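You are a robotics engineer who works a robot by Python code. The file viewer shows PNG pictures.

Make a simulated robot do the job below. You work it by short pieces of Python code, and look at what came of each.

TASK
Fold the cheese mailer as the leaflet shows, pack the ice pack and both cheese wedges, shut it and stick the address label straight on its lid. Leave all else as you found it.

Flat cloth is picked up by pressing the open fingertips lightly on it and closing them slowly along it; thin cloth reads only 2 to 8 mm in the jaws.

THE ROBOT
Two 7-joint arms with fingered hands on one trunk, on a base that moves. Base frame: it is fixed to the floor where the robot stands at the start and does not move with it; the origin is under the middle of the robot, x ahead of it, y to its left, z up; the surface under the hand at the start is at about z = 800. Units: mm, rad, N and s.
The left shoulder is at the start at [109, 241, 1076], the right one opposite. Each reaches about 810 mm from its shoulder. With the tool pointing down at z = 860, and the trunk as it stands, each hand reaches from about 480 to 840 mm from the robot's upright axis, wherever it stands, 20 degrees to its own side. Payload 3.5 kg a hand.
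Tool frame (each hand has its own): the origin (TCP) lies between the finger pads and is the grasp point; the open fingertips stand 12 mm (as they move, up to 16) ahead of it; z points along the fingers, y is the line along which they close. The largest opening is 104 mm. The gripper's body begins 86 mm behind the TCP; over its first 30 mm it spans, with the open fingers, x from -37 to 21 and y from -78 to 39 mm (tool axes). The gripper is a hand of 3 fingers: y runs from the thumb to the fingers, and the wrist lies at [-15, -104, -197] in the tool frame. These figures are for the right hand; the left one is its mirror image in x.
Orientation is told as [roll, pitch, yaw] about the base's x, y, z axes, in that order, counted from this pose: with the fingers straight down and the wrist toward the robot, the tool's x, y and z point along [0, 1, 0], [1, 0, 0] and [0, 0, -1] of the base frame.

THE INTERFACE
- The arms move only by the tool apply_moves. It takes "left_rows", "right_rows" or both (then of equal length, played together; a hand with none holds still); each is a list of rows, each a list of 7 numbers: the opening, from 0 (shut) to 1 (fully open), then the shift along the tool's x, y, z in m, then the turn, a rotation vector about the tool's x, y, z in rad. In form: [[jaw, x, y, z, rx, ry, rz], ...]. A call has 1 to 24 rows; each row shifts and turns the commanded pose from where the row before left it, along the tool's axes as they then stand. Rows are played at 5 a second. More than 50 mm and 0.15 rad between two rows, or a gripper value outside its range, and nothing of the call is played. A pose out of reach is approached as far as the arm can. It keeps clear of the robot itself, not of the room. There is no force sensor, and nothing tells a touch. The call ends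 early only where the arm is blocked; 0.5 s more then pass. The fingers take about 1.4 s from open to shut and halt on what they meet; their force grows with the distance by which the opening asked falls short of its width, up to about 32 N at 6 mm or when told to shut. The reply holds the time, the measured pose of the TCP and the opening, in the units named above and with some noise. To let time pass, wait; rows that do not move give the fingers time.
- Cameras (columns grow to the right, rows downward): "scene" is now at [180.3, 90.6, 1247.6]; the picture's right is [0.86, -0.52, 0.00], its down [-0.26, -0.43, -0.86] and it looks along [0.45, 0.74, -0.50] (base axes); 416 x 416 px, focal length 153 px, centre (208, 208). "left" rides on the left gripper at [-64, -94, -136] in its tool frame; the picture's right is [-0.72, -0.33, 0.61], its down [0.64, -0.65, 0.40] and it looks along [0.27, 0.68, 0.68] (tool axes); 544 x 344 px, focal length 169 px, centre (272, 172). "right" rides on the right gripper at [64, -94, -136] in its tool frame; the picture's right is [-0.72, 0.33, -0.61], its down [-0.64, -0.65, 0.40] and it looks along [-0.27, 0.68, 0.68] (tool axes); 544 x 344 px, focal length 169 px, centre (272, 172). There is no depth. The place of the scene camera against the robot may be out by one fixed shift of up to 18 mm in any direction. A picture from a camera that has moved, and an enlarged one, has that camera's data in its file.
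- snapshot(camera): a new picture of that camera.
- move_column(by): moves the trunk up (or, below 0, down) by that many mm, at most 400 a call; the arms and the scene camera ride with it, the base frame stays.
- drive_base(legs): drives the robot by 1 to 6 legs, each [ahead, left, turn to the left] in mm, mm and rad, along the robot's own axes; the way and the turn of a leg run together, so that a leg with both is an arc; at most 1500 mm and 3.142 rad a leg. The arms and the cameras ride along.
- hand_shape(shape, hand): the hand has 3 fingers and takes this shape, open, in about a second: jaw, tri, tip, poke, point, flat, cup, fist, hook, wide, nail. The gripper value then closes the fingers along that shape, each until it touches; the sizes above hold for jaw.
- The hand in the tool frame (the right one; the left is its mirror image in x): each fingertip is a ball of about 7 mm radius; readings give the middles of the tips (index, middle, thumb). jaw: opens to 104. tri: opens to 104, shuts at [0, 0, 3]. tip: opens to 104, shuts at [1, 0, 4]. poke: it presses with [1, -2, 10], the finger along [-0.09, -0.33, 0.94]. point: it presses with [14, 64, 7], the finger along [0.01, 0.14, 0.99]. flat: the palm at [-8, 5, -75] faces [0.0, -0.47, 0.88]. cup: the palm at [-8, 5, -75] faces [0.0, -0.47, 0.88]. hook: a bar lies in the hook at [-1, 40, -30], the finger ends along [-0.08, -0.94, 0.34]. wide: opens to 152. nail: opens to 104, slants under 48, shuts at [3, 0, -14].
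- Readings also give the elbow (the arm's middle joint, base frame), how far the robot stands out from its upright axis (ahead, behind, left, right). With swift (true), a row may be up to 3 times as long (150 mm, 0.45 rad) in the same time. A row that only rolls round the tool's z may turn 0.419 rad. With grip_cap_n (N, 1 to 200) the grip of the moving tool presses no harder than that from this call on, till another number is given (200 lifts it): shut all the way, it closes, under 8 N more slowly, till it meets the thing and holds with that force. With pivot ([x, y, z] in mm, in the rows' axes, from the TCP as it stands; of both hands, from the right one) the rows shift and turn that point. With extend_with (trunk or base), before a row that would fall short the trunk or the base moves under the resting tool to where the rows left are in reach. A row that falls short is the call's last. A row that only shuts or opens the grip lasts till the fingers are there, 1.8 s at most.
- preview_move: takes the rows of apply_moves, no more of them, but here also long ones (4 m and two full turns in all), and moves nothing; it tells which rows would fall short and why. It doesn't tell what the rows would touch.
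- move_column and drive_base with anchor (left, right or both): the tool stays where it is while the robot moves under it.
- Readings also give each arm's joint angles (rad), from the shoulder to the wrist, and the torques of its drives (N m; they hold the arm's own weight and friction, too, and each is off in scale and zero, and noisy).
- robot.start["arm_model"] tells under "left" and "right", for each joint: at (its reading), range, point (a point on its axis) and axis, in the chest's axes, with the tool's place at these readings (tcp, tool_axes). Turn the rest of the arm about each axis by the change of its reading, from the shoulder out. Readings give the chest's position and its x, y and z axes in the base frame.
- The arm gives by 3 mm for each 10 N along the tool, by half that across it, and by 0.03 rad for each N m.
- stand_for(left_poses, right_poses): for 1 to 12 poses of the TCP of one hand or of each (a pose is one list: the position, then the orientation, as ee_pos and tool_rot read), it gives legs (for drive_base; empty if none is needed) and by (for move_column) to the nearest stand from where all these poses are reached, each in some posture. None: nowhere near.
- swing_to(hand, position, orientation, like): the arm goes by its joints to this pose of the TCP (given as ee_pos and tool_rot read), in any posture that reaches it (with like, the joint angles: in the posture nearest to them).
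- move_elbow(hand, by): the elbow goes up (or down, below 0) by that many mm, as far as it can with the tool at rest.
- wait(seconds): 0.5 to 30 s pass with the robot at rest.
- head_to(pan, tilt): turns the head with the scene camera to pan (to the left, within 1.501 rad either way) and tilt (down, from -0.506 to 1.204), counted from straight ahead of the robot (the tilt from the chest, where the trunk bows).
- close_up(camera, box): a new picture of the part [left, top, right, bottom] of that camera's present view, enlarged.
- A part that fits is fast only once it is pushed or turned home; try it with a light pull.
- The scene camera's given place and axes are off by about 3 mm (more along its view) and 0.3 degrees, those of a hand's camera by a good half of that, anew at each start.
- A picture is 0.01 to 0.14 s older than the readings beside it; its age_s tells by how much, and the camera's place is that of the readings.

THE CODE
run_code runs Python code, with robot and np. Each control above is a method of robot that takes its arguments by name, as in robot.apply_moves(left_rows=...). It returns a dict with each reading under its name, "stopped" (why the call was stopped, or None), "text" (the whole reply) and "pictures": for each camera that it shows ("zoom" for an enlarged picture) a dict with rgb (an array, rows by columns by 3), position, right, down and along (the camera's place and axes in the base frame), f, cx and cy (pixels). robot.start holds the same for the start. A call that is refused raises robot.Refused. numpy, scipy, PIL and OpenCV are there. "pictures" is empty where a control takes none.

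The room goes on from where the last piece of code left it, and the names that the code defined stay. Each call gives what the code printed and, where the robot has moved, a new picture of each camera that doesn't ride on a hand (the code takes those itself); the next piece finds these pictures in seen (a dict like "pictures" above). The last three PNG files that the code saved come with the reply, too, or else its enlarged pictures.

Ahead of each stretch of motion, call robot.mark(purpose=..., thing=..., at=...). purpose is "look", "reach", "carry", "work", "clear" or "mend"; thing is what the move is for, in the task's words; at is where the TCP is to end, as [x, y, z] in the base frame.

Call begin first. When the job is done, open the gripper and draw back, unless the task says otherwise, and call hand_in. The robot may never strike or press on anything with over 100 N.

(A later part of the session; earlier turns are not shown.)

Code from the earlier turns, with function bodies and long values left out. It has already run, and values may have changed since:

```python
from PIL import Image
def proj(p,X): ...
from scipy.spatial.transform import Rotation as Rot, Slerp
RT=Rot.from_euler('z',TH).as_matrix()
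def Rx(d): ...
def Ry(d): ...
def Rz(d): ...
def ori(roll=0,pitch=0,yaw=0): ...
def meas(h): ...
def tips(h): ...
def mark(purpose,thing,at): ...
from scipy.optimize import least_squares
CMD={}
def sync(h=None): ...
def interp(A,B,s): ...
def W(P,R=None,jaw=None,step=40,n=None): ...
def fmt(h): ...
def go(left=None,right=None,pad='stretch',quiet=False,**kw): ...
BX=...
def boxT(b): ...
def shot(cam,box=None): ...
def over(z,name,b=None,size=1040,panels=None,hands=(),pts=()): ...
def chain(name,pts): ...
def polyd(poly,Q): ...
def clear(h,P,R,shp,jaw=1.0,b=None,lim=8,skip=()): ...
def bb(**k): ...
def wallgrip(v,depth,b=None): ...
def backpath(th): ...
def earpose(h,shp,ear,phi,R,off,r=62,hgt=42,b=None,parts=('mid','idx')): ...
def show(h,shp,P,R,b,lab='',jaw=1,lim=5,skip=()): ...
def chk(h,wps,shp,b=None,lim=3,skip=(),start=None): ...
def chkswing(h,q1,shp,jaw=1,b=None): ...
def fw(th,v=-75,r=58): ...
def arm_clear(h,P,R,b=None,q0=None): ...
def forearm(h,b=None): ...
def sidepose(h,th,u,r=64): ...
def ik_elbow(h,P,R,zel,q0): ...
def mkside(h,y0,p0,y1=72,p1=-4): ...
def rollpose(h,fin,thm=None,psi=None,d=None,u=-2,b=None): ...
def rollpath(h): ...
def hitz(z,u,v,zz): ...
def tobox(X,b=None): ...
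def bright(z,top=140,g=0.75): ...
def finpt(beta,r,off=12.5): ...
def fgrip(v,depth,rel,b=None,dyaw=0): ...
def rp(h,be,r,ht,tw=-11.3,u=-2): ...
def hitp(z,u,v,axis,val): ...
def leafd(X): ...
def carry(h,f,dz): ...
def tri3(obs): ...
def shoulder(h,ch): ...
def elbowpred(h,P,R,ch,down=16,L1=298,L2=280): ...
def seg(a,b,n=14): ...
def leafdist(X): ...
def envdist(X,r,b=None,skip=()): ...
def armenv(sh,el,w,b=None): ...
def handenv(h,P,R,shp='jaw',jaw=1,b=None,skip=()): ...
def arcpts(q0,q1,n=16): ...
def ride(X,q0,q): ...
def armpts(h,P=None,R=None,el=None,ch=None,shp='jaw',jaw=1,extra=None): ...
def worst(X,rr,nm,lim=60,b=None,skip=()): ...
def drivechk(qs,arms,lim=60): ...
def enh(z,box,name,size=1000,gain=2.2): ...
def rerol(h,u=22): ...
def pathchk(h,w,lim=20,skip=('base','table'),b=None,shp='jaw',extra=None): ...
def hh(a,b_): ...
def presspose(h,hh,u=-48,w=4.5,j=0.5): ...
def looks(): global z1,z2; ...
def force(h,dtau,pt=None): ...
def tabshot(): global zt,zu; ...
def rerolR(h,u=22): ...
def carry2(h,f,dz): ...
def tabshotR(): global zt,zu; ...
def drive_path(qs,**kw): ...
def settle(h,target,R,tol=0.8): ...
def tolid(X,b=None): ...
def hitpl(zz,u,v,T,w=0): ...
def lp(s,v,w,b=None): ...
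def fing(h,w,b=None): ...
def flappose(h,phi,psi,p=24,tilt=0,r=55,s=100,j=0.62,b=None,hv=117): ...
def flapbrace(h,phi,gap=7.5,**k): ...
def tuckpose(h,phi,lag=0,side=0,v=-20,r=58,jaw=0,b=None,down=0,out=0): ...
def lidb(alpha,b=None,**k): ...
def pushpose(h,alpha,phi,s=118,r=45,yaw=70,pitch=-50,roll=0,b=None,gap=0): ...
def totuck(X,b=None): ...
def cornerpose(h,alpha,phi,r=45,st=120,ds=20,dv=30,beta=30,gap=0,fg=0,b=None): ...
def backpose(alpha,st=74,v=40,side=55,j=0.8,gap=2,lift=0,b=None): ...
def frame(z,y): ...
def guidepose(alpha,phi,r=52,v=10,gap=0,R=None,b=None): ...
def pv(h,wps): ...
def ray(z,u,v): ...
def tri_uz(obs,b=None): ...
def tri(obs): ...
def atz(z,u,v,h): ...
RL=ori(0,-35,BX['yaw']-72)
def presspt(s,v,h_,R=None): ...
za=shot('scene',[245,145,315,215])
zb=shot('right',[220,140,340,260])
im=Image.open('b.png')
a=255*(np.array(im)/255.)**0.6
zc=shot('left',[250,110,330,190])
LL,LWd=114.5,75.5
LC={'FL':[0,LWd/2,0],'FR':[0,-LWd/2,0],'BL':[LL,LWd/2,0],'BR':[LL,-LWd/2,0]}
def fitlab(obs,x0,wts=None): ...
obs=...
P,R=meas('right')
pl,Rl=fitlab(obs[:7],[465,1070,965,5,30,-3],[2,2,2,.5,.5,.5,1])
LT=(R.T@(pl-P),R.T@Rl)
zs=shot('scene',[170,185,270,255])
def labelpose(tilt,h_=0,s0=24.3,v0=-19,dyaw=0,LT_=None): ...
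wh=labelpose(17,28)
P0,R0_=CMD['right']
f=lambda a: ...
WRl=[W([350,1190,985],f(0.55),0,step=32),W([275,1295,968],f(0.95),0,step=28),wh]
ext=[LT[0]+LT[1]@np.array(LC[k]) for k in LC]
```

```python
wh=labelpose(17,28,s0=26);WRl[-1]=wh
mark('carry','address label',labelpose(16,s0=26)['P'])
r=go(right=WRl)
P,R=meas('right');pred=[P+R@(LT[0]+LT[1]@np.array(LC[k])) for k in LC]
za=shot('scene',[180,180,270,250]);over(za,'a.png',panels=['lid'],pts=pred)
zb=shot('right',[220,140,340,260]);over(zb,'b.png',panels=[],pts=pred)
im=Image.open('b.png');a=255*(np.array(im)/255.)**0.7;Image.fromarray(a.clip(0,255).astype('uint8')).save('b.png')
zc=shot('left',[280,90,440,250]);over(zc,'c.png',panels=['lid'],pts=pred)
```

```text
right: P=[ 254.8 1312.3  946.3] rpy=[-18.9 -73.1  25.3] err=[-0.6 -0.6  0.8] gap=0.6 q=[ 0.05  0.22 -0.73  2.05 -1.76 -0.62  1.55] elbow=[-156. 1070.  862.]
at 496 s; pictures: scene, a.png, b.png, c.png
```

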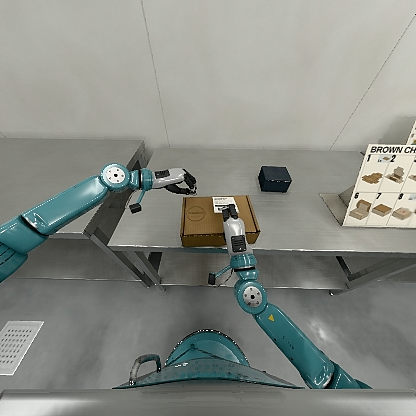

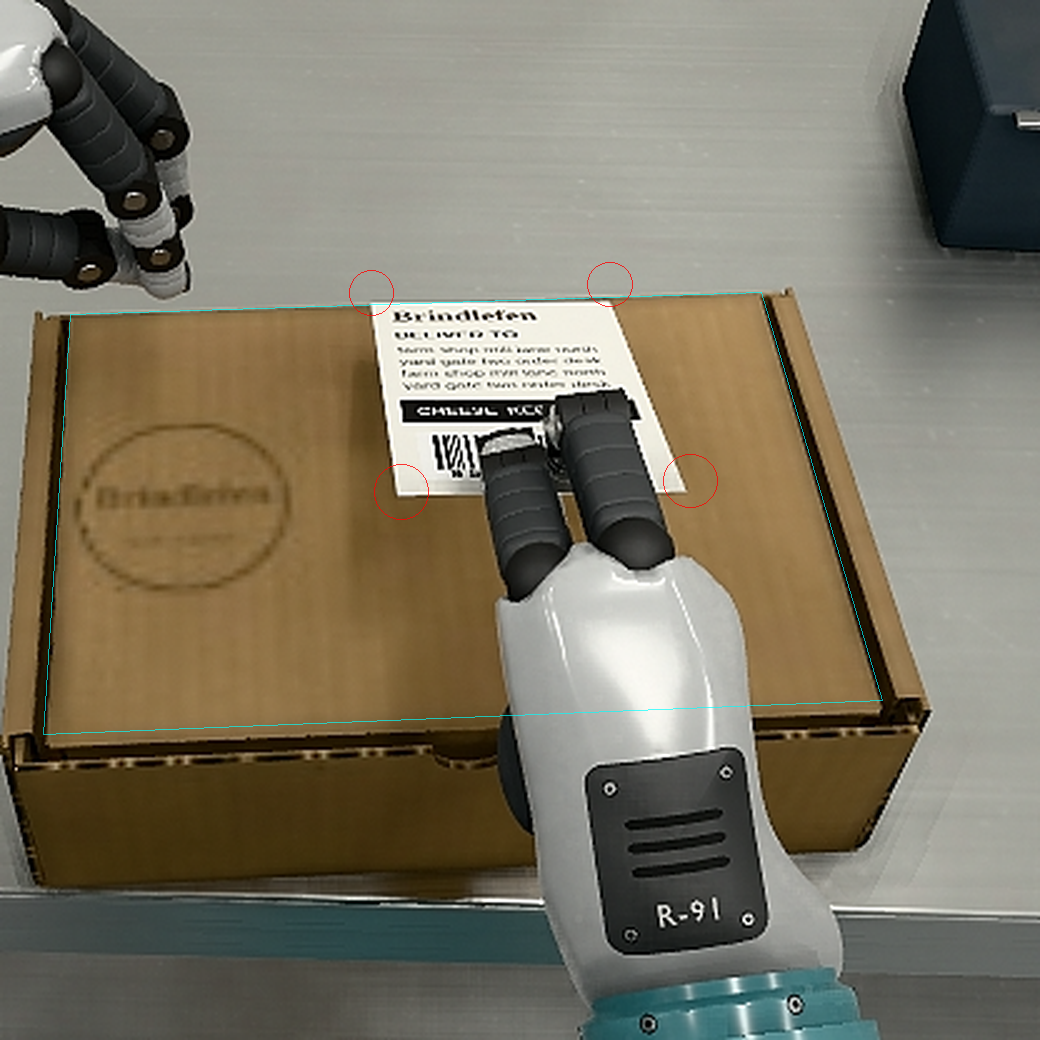

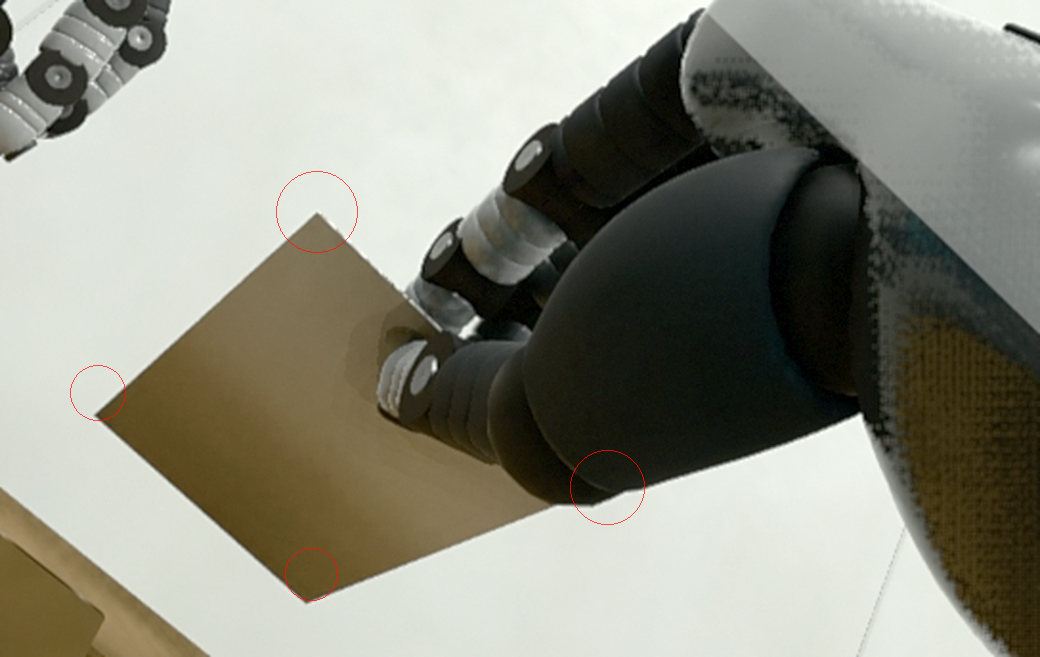

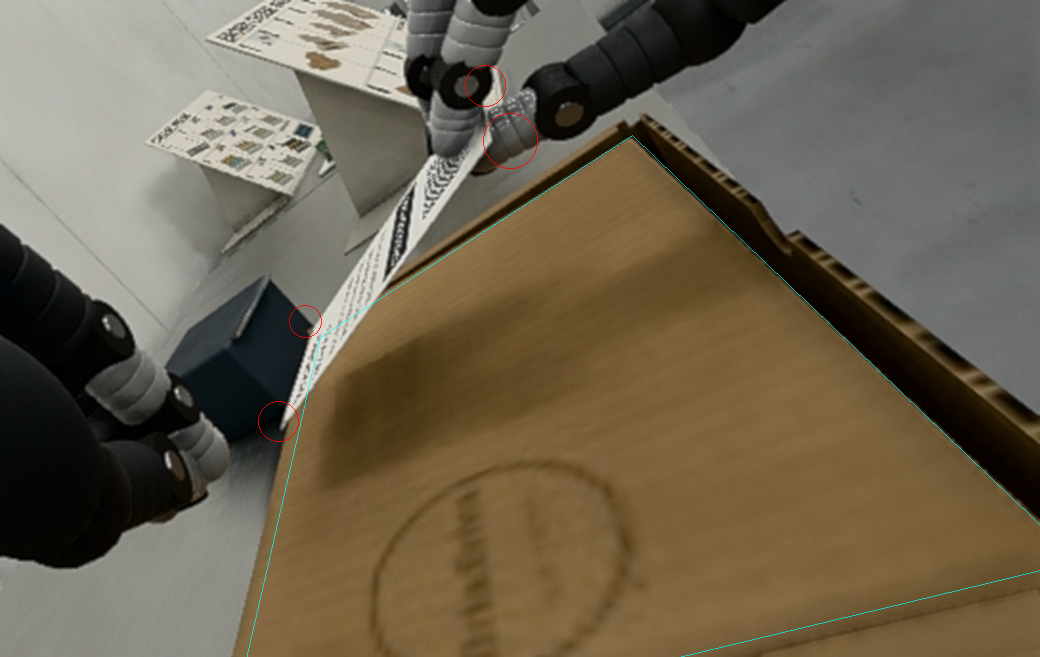

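```python
obs=[(zb,'FL',(318,213)),(zb,'BL',(95,415)),(zb,'BR',(306,604)),(za,'BL',(370,304)),(za,'BR',(610,301)),(za,'FL',(397,496)),(za,'FR',(687,492)),(zc,'BL',(281,430)),(zc,'BR',(311,333))]
pl,Rl=fitlab(obs,[248,1312,945,0,20,4],[1,1,1,1.5,1.5,1.5,1.5,.3,.3])
LT=(R.T@(pl-P),R.T@Rl);print([((x-pl)@Rl).round(1) for x in tips('right')])
c={k:atz(za,*p,884) for k,p in{'BL':(70,317),'BR':(762,294),'FL':(44,745),'FR':(882,713)}.items()};print(c)
for a,b_ in(('FL','BL'),('FR','BR')): d=c[b_]-c[a];print(np.degrees(np.arctan2(d[1],d[0])).round(2),np.linalg.norm(d).round(1))
for a,b_ in(('BR','BL'),('FR','FL')): d=c[b_]-c[a];print((np.degrees(np.arctan2(d[1],d[0]))-90).round(2),np.linalg.norm(d).round(1))
print(sum(c.values())/4,lp(81.5,0,-3))
print('lid front edge',tri_uz([(za,460,729),(zc,900,390)]),'front wall top',tri_uz([(za,300,755),(zc,950,372)]))
```

```text
label front-mid [ 247.5 1309.7  945.4] roll,pitch,yaw [ 1.2 18.7  3.4] res [-1.4  0.3 -1.7 -1.8 -0.9 -1.9  1.7  0.   0.6  0.9  0.8 -0.6  0.2 -0.
  0.8 -0.3  1.  -0.8]
[array([8.8, 9. , 8.5]), array([10.4, -7.4,  8.6]), array([ 8.9,  2.7, -2.2])]
{'BL': array([ 371.1, 1454.8,  884. ]), 'BR': array([ 388. , 1222.3,  884. ]), 'FL': array([ 206. , 1442.1,  884. ]), 'FR': array([ 222. , 1212.2,  884. ])}
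4.4 165.6
3.48 166.3
4.16 233.1
3.98 230.5
[ 296.775 1332.85   884.   ] [ 301.196 1332.557  884.288]
lid front edge [-80.   72.8] front wall top [-87.1  74.2]
at 496 s; pictures: none, as the robot has not moved
```

```python
BX.update(yaw=4.05);BX.update(lid=180-BX['back']+1.0)
w1=labelpose(18.5,-0.5,s0=27);w1['step']=7
print(w1['P'].round(1),clear('right',w1['P'],w1['R'],'jaw',0,lim=15))
WLl=[W(presspt(37,20,32),RL,0,step=25),W(presspt(37,-19,16),RL,0,step=20)]
print(hh(armpts('left',WLl[-1]['P'],RL,jaw=0),armpts('right',w1['P'],w1['R'],jaw=0)),pv('left',WLl),pv('right',[w1]))
r=go(right=[w1],left=WLl)
P,R=meas('right');pred=[P+R@(LT[0]+LT[1]@np.array(LC[k])) for k in LC]
za=shot('scene',[180,180,270,250]);over(za,'a.png',panels=['lid'],hands=('left',))
zb=shot('right',[220,140,340,260]);over(zb,'b.png',panels=[],pts=pred)
im=Image.open('b.png');a=255*(np.array(im)/255.)**0.7;Image.fromarray(a.clip(0,255).astype('uint8')).save('b.png')
zc=shot('left',[250,60,450,260]);over(zc,'c.png',panels=['lid'],pts=pred)
```

```text
[ 255.8 1312.6  921.6] thumb/front:11 thumb/lid:14 thumb/tuck:14
(59, np.str_('thumb'), np.str_('idx')) every row is in reach every row is in reach
left: P=[ 347.5 1311.2  915.3] rpy=[  0.2 -35.1 -68. ] err=[-0.8 -1.1  0.4] gap=0.0 q=[ 1.2   0.42 -1.22  1.43  1.75 -0.45 -0.72] elbow=[  91. 1702. 1023.]
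right: P=[ 255.2 1312.6  922.5] rpy=[-21.9 -72.7  29.4] err=[-0.6  0.1  0.9] gap=0.0 q=[ 0.07  0.27 -0.76  1.99 -1.83 -0.66  1.67] elbow=[-149. 1056.  864.]
at 502 s; pictures: scene, a.png, b.png, c.png
```

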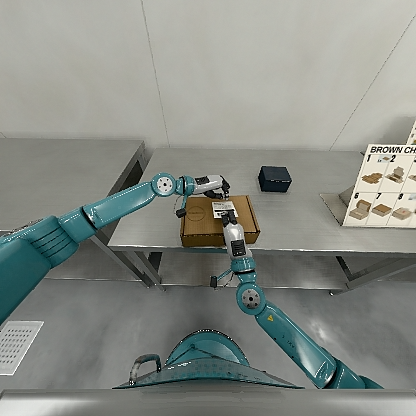

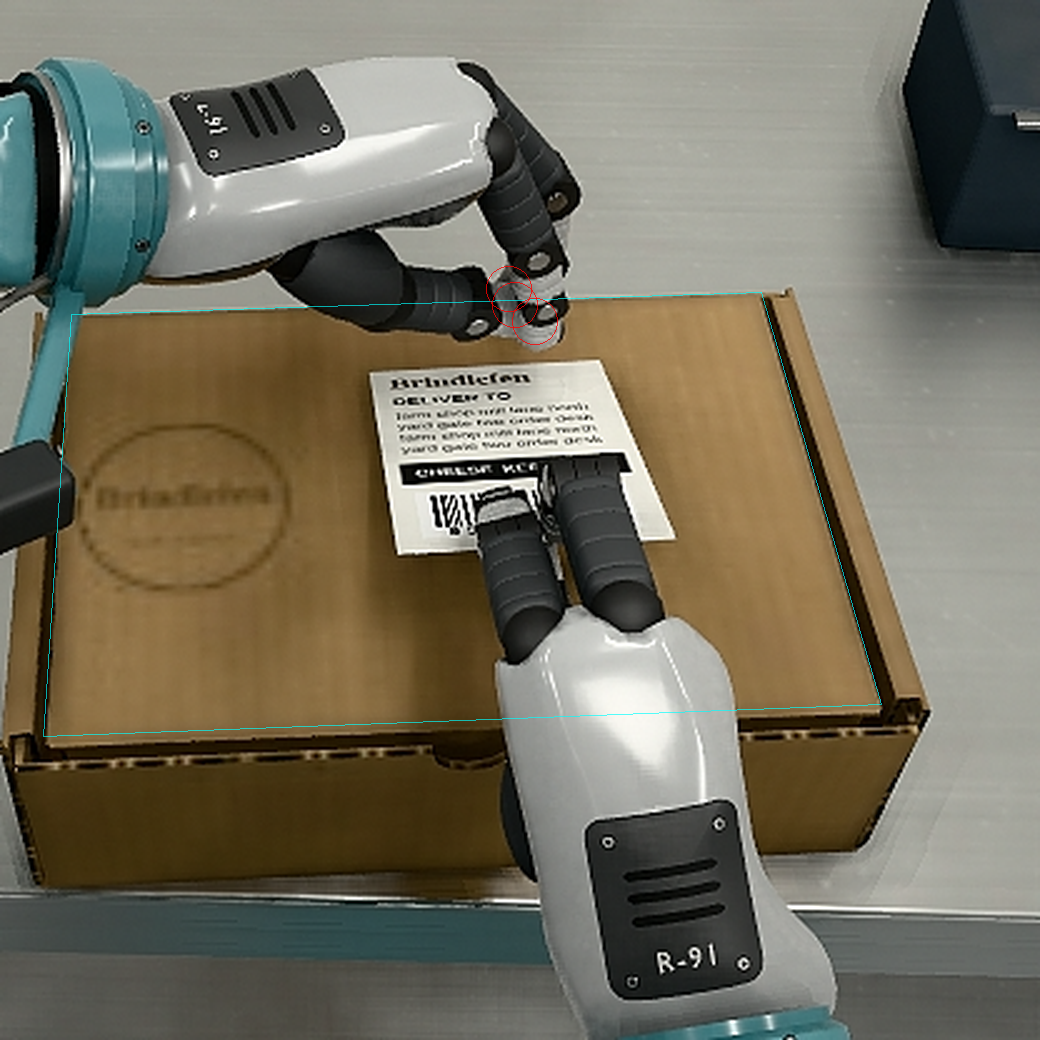

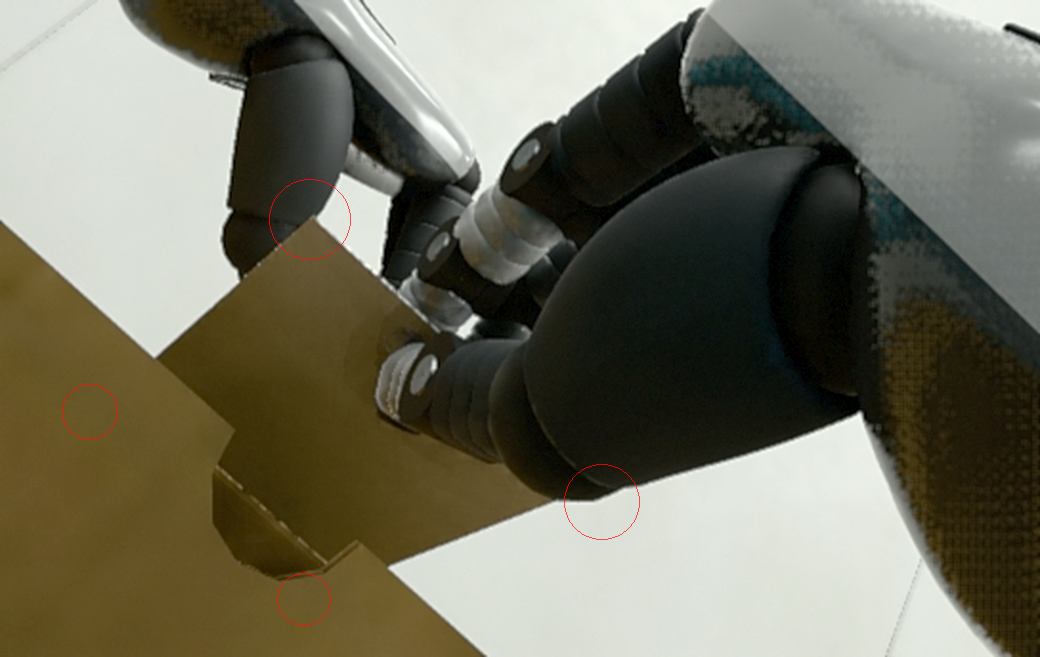

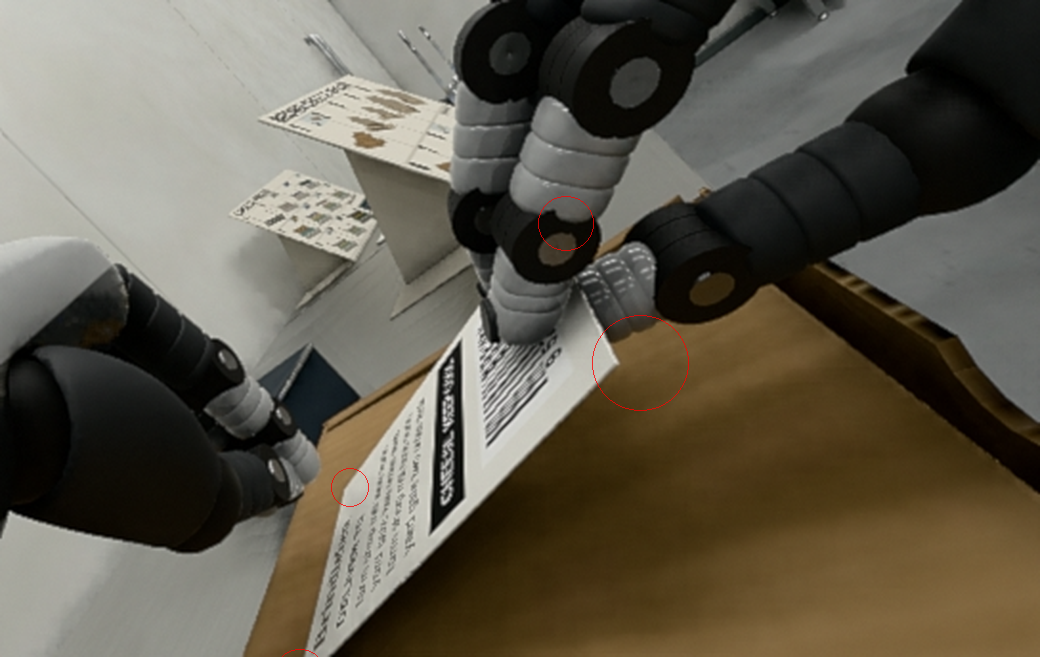

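```python
zz=shot('scene',[205,195,245,235]);over(zz,'a.png',panels=[])
zc2=shot('left',[290,150,390,290]);over(zc2,'c.png',panels=[])
obs=[(za,'BL',(369,374)),(za,'BR',(600,361)),(za,'FL',(396,555)),(za,'FR',(676,539)),(zb,'FL',(314,216)),(zc,'FL',(619,364)),(zc,'BR',(344,491))]
pl,Rl=fitlab(obs,[248,1312,920,0,18,4],[1.5,1.5,1.5,1.5,1,.3,.3])
print([tolid(pl+Rl@np.array(LC[k]))-[163,0,0] for k in LC])
a,b_=atz(za,369,374,884.3),atz(za,600,361,884.3);d=a-b_;print(a,b_,np.degrees(np.arctan2(d[1],d[0]))-90)
print([tolid(x)-[163,0,0] for x in tips('left')])
```

```text
label front-mid [ 247.3 1309.7  923.2] roll,pitch,yaw [-1.6 21.3  3.9] res [ 0.2 -0.2 -0.3 -0.1  0.2 -0.1 -0.3 -0.2  0.   0.1  1.1 -0.3  1.6 -0.4]
[array([136.5,  18.7, -42.6]), array([135.9, -56.8, -44.5]), array([30.6, 18.5,  0.7]), array([ 29.9, -57. ,  -1.2])]
[ 347.2 1354.8  884.3] [ 354.9 1279.5  884.3] 5.838636601442204
[array([ 41.5, -31.4, -32.7]), array([ 26.6, -25. , -32.3]), array([ 34.6, -26.1, -33.3])]
at 505 s; pictures: a.png, c.png
```

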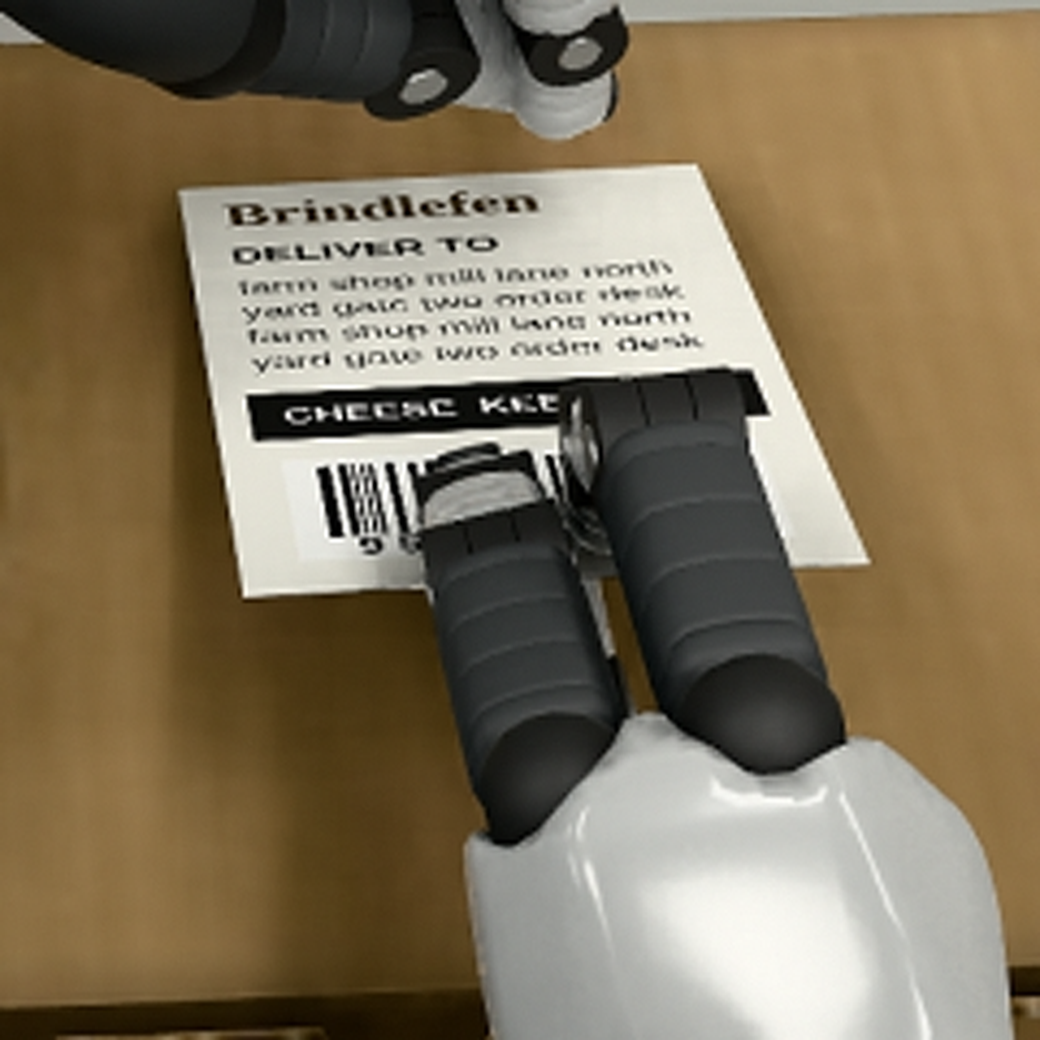

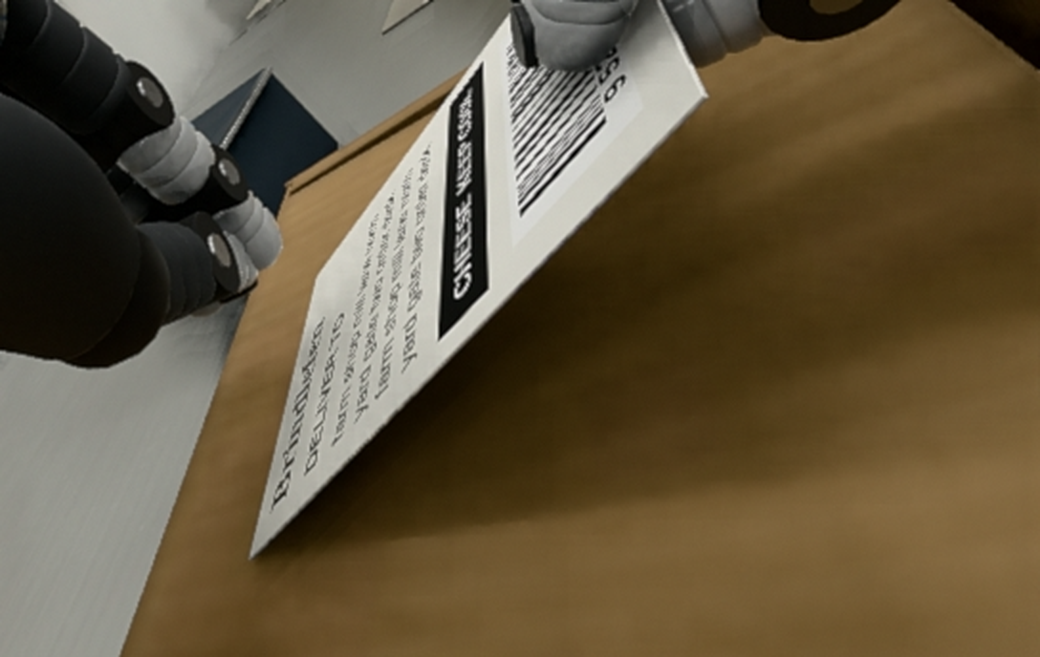

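```python
Tb=boxT(BX)['base'];eu,evv,ez=Tb[:3,0],Tb[:3,1],Tb[:3,2]
P,R=CMD['left'];Pa=P-eu*4+evv*7
WLl=[W(Pa-ez*14,R,0,step=7),W(Pa-ez*27,R,0,step=4.5)]
mark('work','address label',WLl[-1]['P'])
r=go(left=WLl)
print(fmt('right'));print([tolid(x)-[163,0,0] for x in tips('left')])
zz=shot('scene',[200,190,250,240]);over(zz,'a.png',panels=[])
zc2=shot('left',[250,100,410,280]);over(zc2,'c.png',panels=[])
```

```text
left: P=[ 347.3 1319.4  895.5] rpy=[  0.3 -35.8 -67.6] err=[3.5 0.4 7.6] gap=0.0 q=[ 1.13  0.42 -1.18  1.41  1.79 -0.45 -0.83] elbow=[  83. 1702. 1006.]
right: P=[ 252.7 1312.3  921.8] rpy=[-21.9 -72.8  29.3] err=[-3.1 -0.2  0.2] gap=0.0 q=[ 0.07  0.27 -0.77  1.98 -1.84 -0.66  1.68] elbow=[-149. 1056.  864.]
[array([ 43.6, -25. , -13.3]), array([ 24.6, -16.5, -12.9]), array([ 34.9, -19.4, -15.2])]
at 507 s; pictures: scene, a.png, c.png
```

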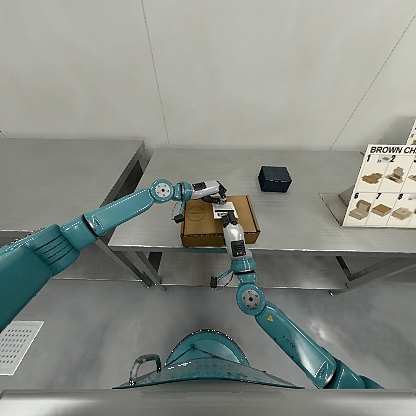

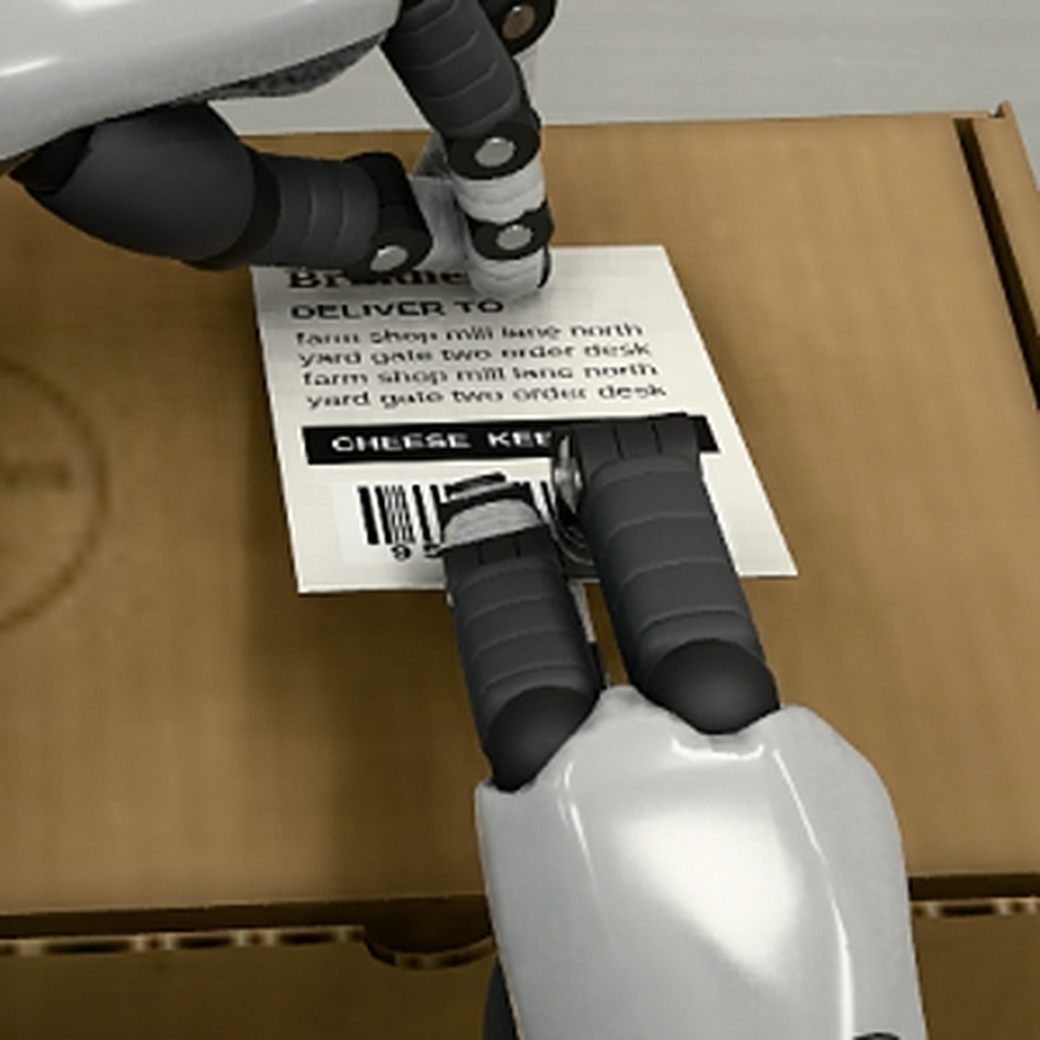

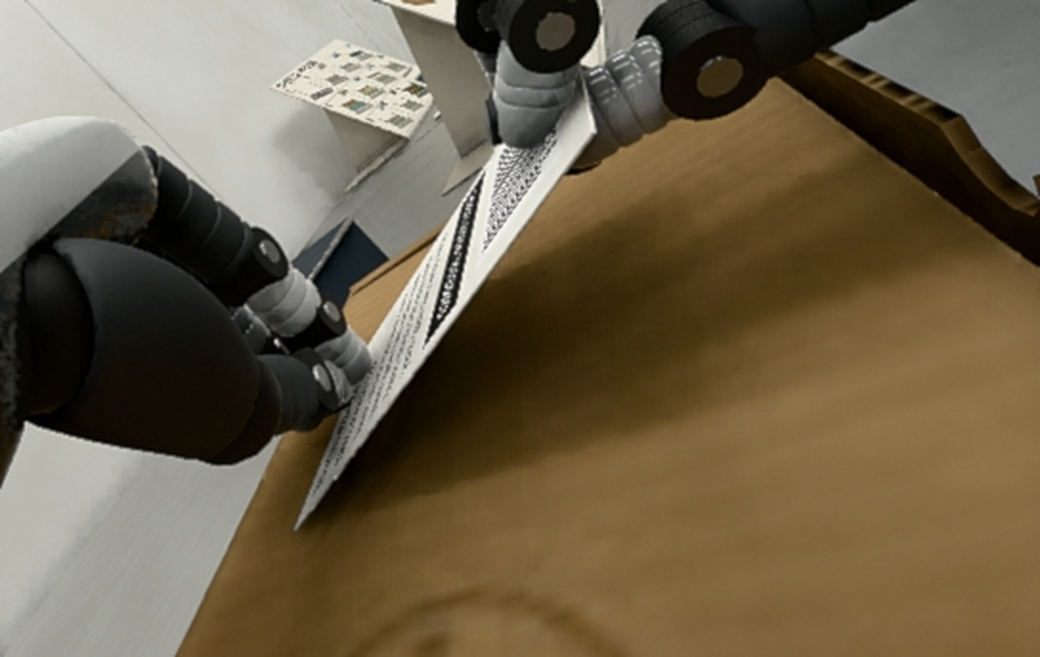

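```python
obs=[(zz,'BL',(250,266)),(zz,'BR',(665,246)),(zz,'FL',(299,593)),(zz,'FR',(796,575)),(zc2,'FL',(597,133)),(zc2,'BL',(296,530))]
pl,Rl=fitlab(obs,[248,1312,920,0,18,4],[1.5,1.5,1.5,1.5,.4,.4])
print([tolid(pl+Rl@np.array(LC[k]))-[163,0,0] for k in LC]);print([((x-pl)@Rl).round(1) for x in tips('right')])
P,R=CMD['right'];pin=P+R@[-1.5,-0.5,3.5];print(tolid(pin)-[163,0,0])
def rotabout(P,R,c,axis,deg):
    Q=Rot.from_rotvec(np.radians(deg)*np.array(axis)).as_matrix();return c+Q@(P-c),Q@R
for dth,dz in[(0,0),(6,12),(10,19),(13,22)]:
    P2,R2=rotabout(P,R,pin,evv,dth);P2=P2-ez*dz
    print(dth,dz,P2.round(1),R2[:,2].round(2),clear('right',P2,R2,'jaw',0,lim=15))
```

```text
label front-mid [ 246.  1309.9  920.8] roll,pitch,yaw [-0.5 20.9  3.8] res [ 0.2 -1.  -0.4  0.4 -0.3 -0.   0.3 -0.4  1.6 -0.1  2.2  0.1]
[array([137.4,  19.1, -41. ]), array([137.6, -56.4, -41.5]), array([31.2, 18.6,  1.7]), array([ 31.3, -56.9,   1.1])]
[array([9.4, 8.9, 7.9]), array([ 9.4, -7.6,  8.2]), array([ 8.2,  2.4, -2.7])]
[124.2 -18.1 -40.5]
0 0 [ 255.8 1312.6  921.6] [ 0.96  0.11 -0.27] thumb/front:11 thumb/lid:14 thumb/tuck:14
6 12 [ 255.9 1312.6  909.9] [ 0.92  0.1  -0.37] thumb/front:4 thumb/lid:6 thumb/tuck:7
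10 19 [ 256.1 1312.6  903.2] [ 0.89  0.1  -0.43] thumb/front:1 thumb/lid:2 thumb/tuck:3
13 22 [ 256.2 1312.6  900.3] [ 0.87  0.1  -0.48] thumb/front:1 thumb/lid:0 idx/lid:14 thumb/tuck:2
at 507 s; pictures: none, as the robot has not moved
```

```python
P2,R2=rotabout(P,R,pin,evv,8.5);P2=P2-ez*17-eu*1
Pl,Rl_=CMD['left']
r=go(right=[W(P2,R2,0,step=4.5)],left=[W(Pl+eu*5+ez*0.5,Rl_,0)])
zz=shot('scene',[200,190,250,240]);over(zz,'a.png',panels=[])
obs=None
mark('clear','address label',P2-eu*75+ez*25)
r=go(right=[W(P2+ez*6,R2,0.17,n=3),W(P2+ez*7-eu*12,R2,0.2,step=5),W(P2+ez*9-eu*34,R2,0.2,step=11)])
print(fmt('left'))
zz=shot('scene',[190,190,260,250]);over(zz,'b.png',panels=['lid'])
zc2=shot('left',[250,100,410,280]);over(zc2,'c.png',panels=[])
```

```text
left: P=[ 349.5 1318.3  894.6] rpy=[  0.2 -35.3 -68. ] err=[ 0.7 -1.   6.2] gap=0.0 q=[ 1.13  0.41 -1.17  1.39  1.8  -0.47 -0.85] elbow=[  84. 1697. 1006.]
right: P=[ 251.9 1312.5  905. ] rpy=[-13.5 -65.1  21.8] err=[-3.1 -0.1 -0.1] gap=0.0 q=[ 0.    0.21 -0.69  2.05 -1.58 -0.55  1.42] elbow=[-169. 1073.  863.]
right: P=[ 220.5 1308.4  914.3] rpy=[-13.6 -65.1  21.7] err=[-0.6 -1.7  0.2] gap=20.9 q=[-0.07  0.25 -0.73  2.15 -1.6  -0.6   1.38] elbow=[-193. 1060.  864.]
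left: P=[ 350.2 1317.8  891.1] rpy=[  0.3 -35.2 -68. ] err=[ 1.4 -1.5  2.7] gap=0.0 q=[ 1.13  0.41 -1.17  1.39  1.8  -0.47 -0.85] elbow=[  84. 1697. 1002.]
at 512 s; pictures: scene, a.png, b.png, c.png
```

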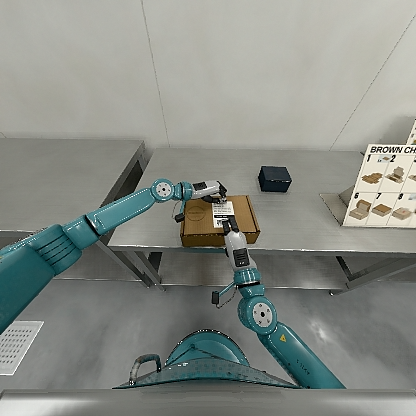

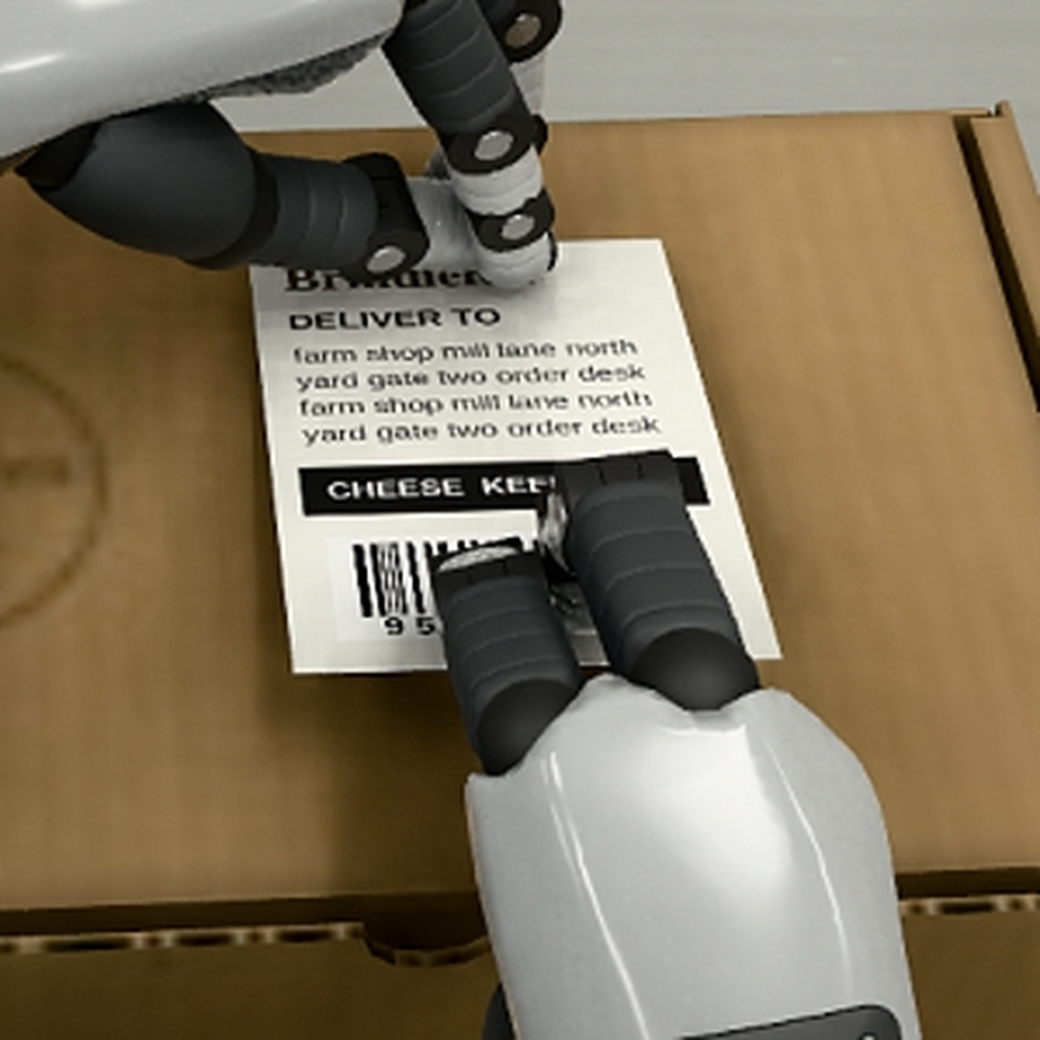

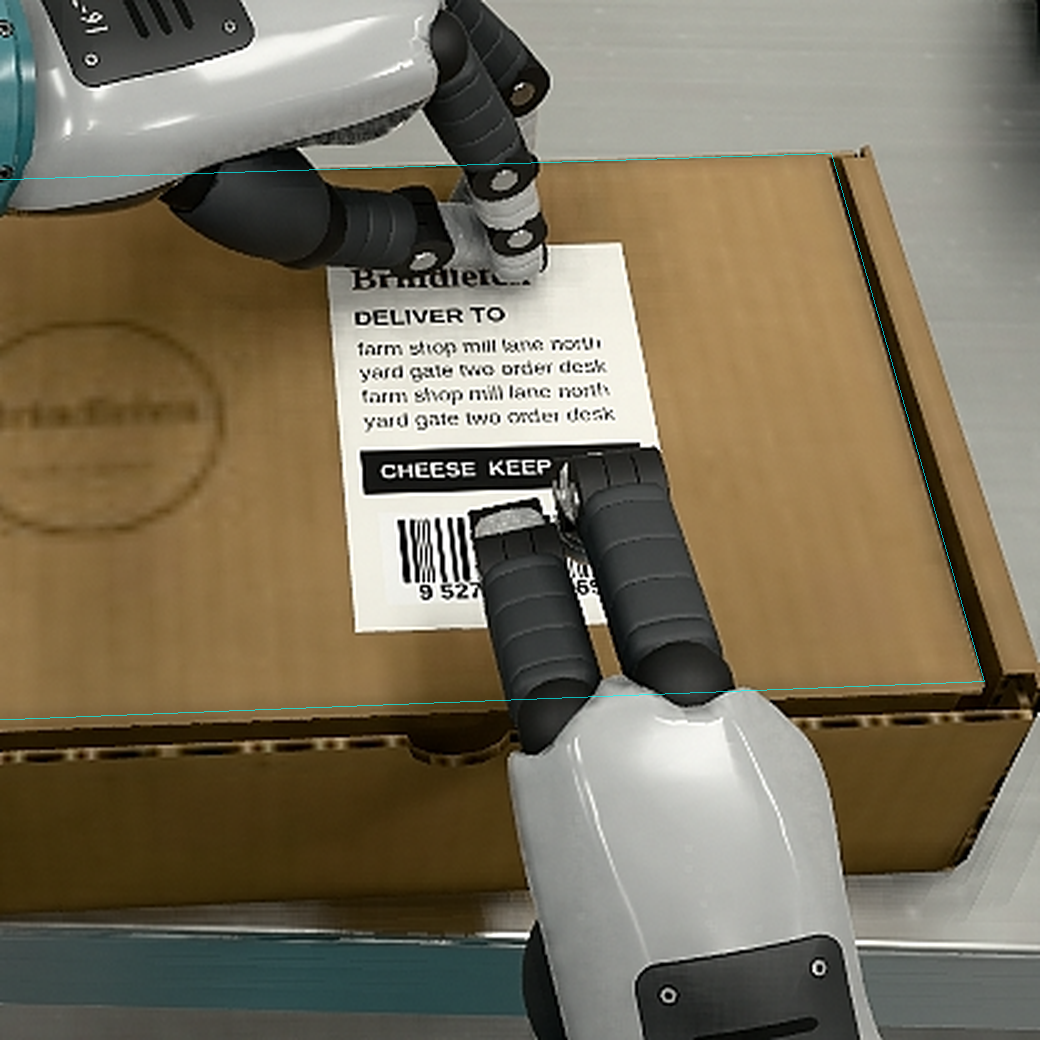

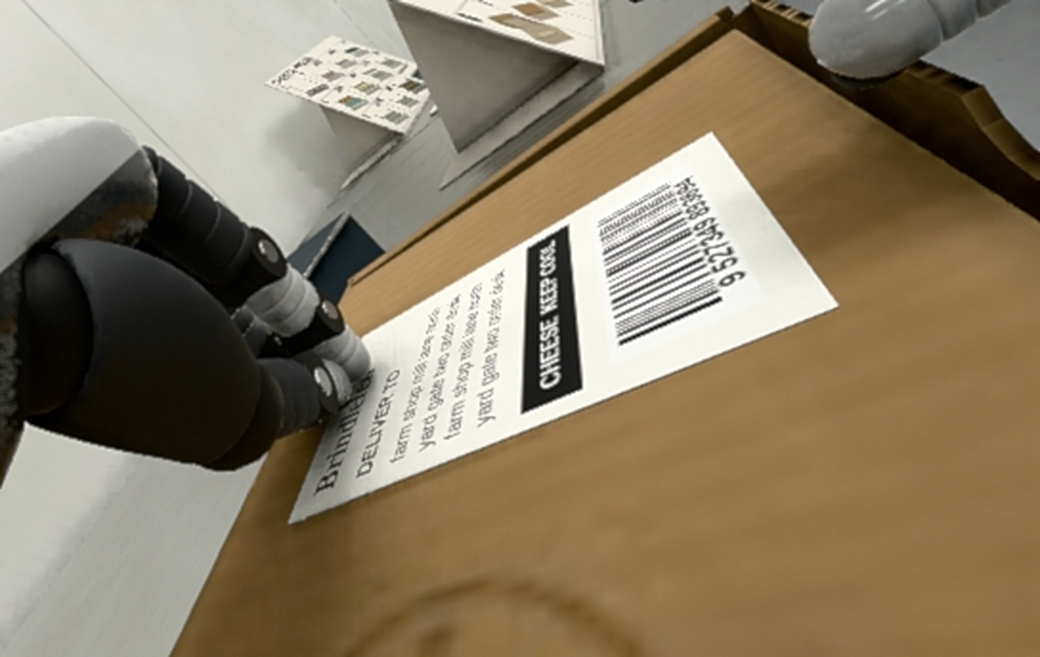

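```python
def labmeas(z,px,h=881.5):
    c={k:atz(z,*p,h) for k,p in px.items()};out={k:(tolid(v)-[163,0,0])[:2].tolist() for k,v in c.items()};print(out)
    for a,b_,o in(('FL','BL',0),('FR','BR',0),('BR','BL',90),('FR','FL',90)):
        if a in c and b_ in c: d=c[b_]-c[a];print(a,b_,round(np.degrees(np.arctan2(d[1],d[0]))-o,2),np.linalg.norm(d).round(1))
labmeas(zz,{'BL':(327,258),'BR':(621,243),'FL':(356,633)})
labmeas(zc2,{'BL':(288,523),'FL':(838,306),'FR':(712,132)},878.5)
print([tolid(x)-[163,0,0] for x in tips('left')])
```

```text
{'BL': [31.599999999999994, 18.6], 'BR': [29.69999999999999, -56.8], 'FL': [145.60000000000002, 19.3]}
FL BL 3.67 114.0
BR BL 5.48 75.3
{'BL': [13.800000000000011, 12.5], 'FL': [140.7, 18.8], 'FR': [140.89999999999998, -60.6]}
FL BL 1.22 127.0
FR FL 3.9 79.4
[array([ 37.9, -27.8,  -9.3]), array([ 22.1, -19.5,  -8.1]), array([ 31.9, -20.1, -11.5])]
at 512 s; pictures: none, as the robot has not moved
```

```python
Pl,Rl_=CMD['left'];Pr,Rr=CMD['right']
base0=Pl+ez*2.7   # commanded height at which the tips just touch
C0=base0-eu*55
WLl=[W(base0+ez*8,Rl_,0,step=6),W(C0+ez*8,Rl_,0,step=25),W(C0-ez*3,Rl_,0,step=6),W(C0-ez*12,Rl_,0,step=4),W(C0-ez*12,Rl_,0,n=3)]
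WRr=[W(Pr-eu*25+ez*25,Rr,0.25,step=14),W([175,1170,985],ori(0,-62,8),0.4,step=25)]
print(pv('left',WLl),pv('right',WRr))
mark('work','address label',C0-ez*12)
r=go(left=WLl,right=WRr)
print([tolid(x)-[163,0,0] for x in tips('left')])
zz=shot('scene',[175,185,265,255]);over(zz,'b.png',panels=[])
zc2=shot('left',[230,100,430,300]);over(zc2,'c.png',panels=[])
```

```text
every row is in reach right hand would fall short: row 2 (row 2: joint 4 at its end (1 is at the shoulder); short by 62.0 mm and 0.052 rad; the last pose is in reach with the trunk moved by 50
left: P=[ 295.2 1314.8  890.3] rpy=[  0.7 -35.9 -68.2] err=[ 1.2 -0.6 11.2] gap=0.0 q=[ 1.15  0.53 -1.34  1.66  1.52 -0.29 -0.49] elbow=[  73. 1737. 1014.]
right: P=[ 182.6 1227.2  965.1] rpy=[ -5.3 -63.5  13.2] err=[  7.6  57.2 -19.9] gap=35.3 q=[-0.27  0.48 -0.56  2.51 -1.3  -0.61  1.24] elbow=[-231.  989.  901.]
[array([ 93. , -27.5,  -9.6]), array([ 76.7, -17.7,  -8.9]), array([ 86.9, -19.2, -10.3])]
at 514 s; pictures: scene, b.png, c.png
```

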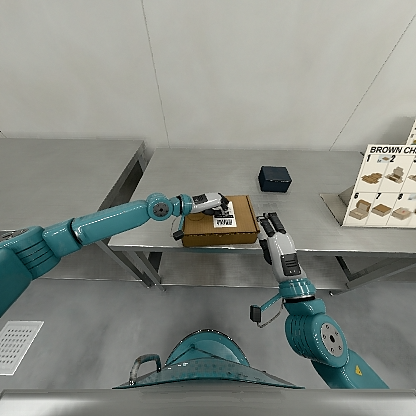

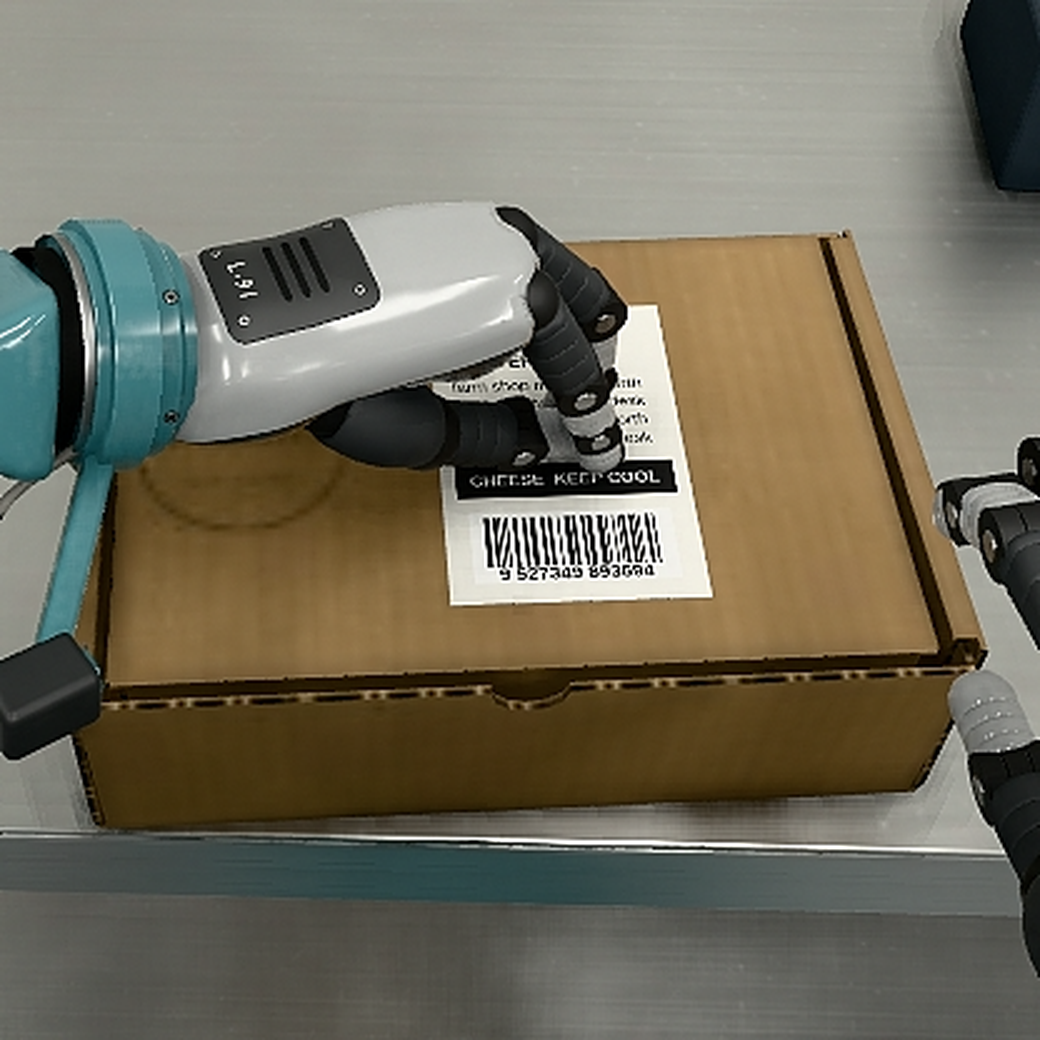

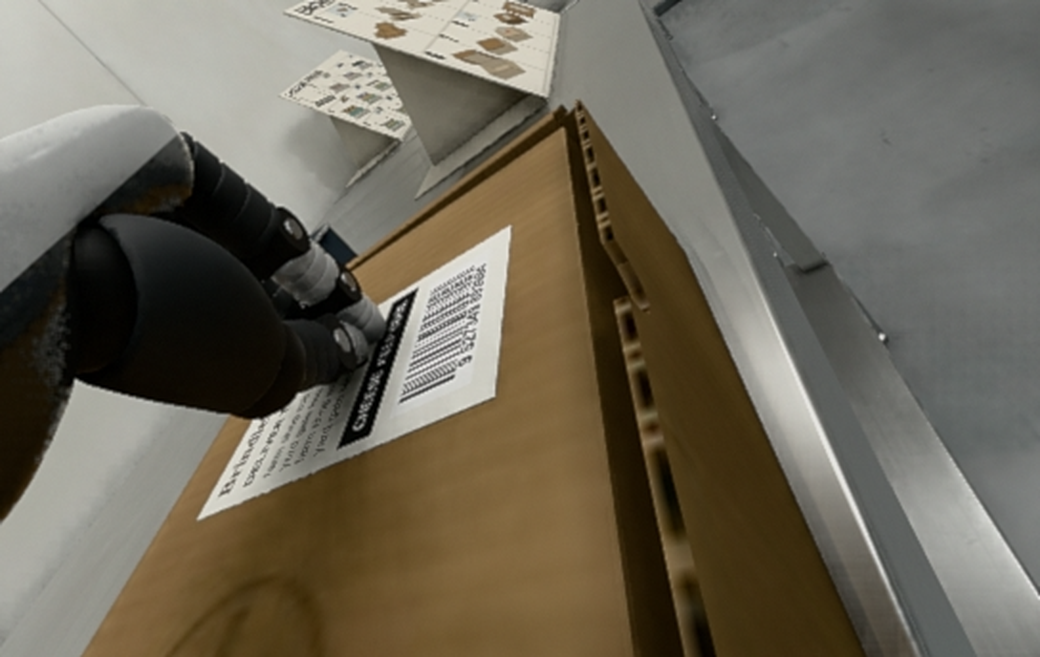

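```python
sync('right')
labmeas(zz,{'BR':(657,305),'FL':(451,606),'FR':(714,597)})
Pl,Rl_=CMD['left']
mark('work','address label',Pl-eu*42)
r=go(left=[W(Pl-eu*16+ez*1,Rl_,0,step=6)])
zz=shot('scene',[175,185,265,255]);over(zz,'b.png',panels=[])
print([tolid(x)-[163,0,0] for x in tips('left')])
```

```text
{'BR': [30.099999999999994, -56.8], 'FL': [145.39999999999998, 19.3], 'FR': [145.7, -56.0]}
FR BR 3.62 115.6
FR FL 3.81 75.3
left: P=[ 280.2 1314.7  890.3] rpy=[  1.  -36.  -68.3] err=[ 2.2  0.4 10.2] gap=0.0 q=[ 1.15  0.56 -1.36  1.72  1.36 -0.26 -0.32] elbow=[  68. 1739. 1014.]
[array([107.8, -25.3,  -9.8]), array([ 91. , -19.4,  -9.9]), array([102. , -19. , -11.1])]
at 515 s; pictures: scene, b.png
```

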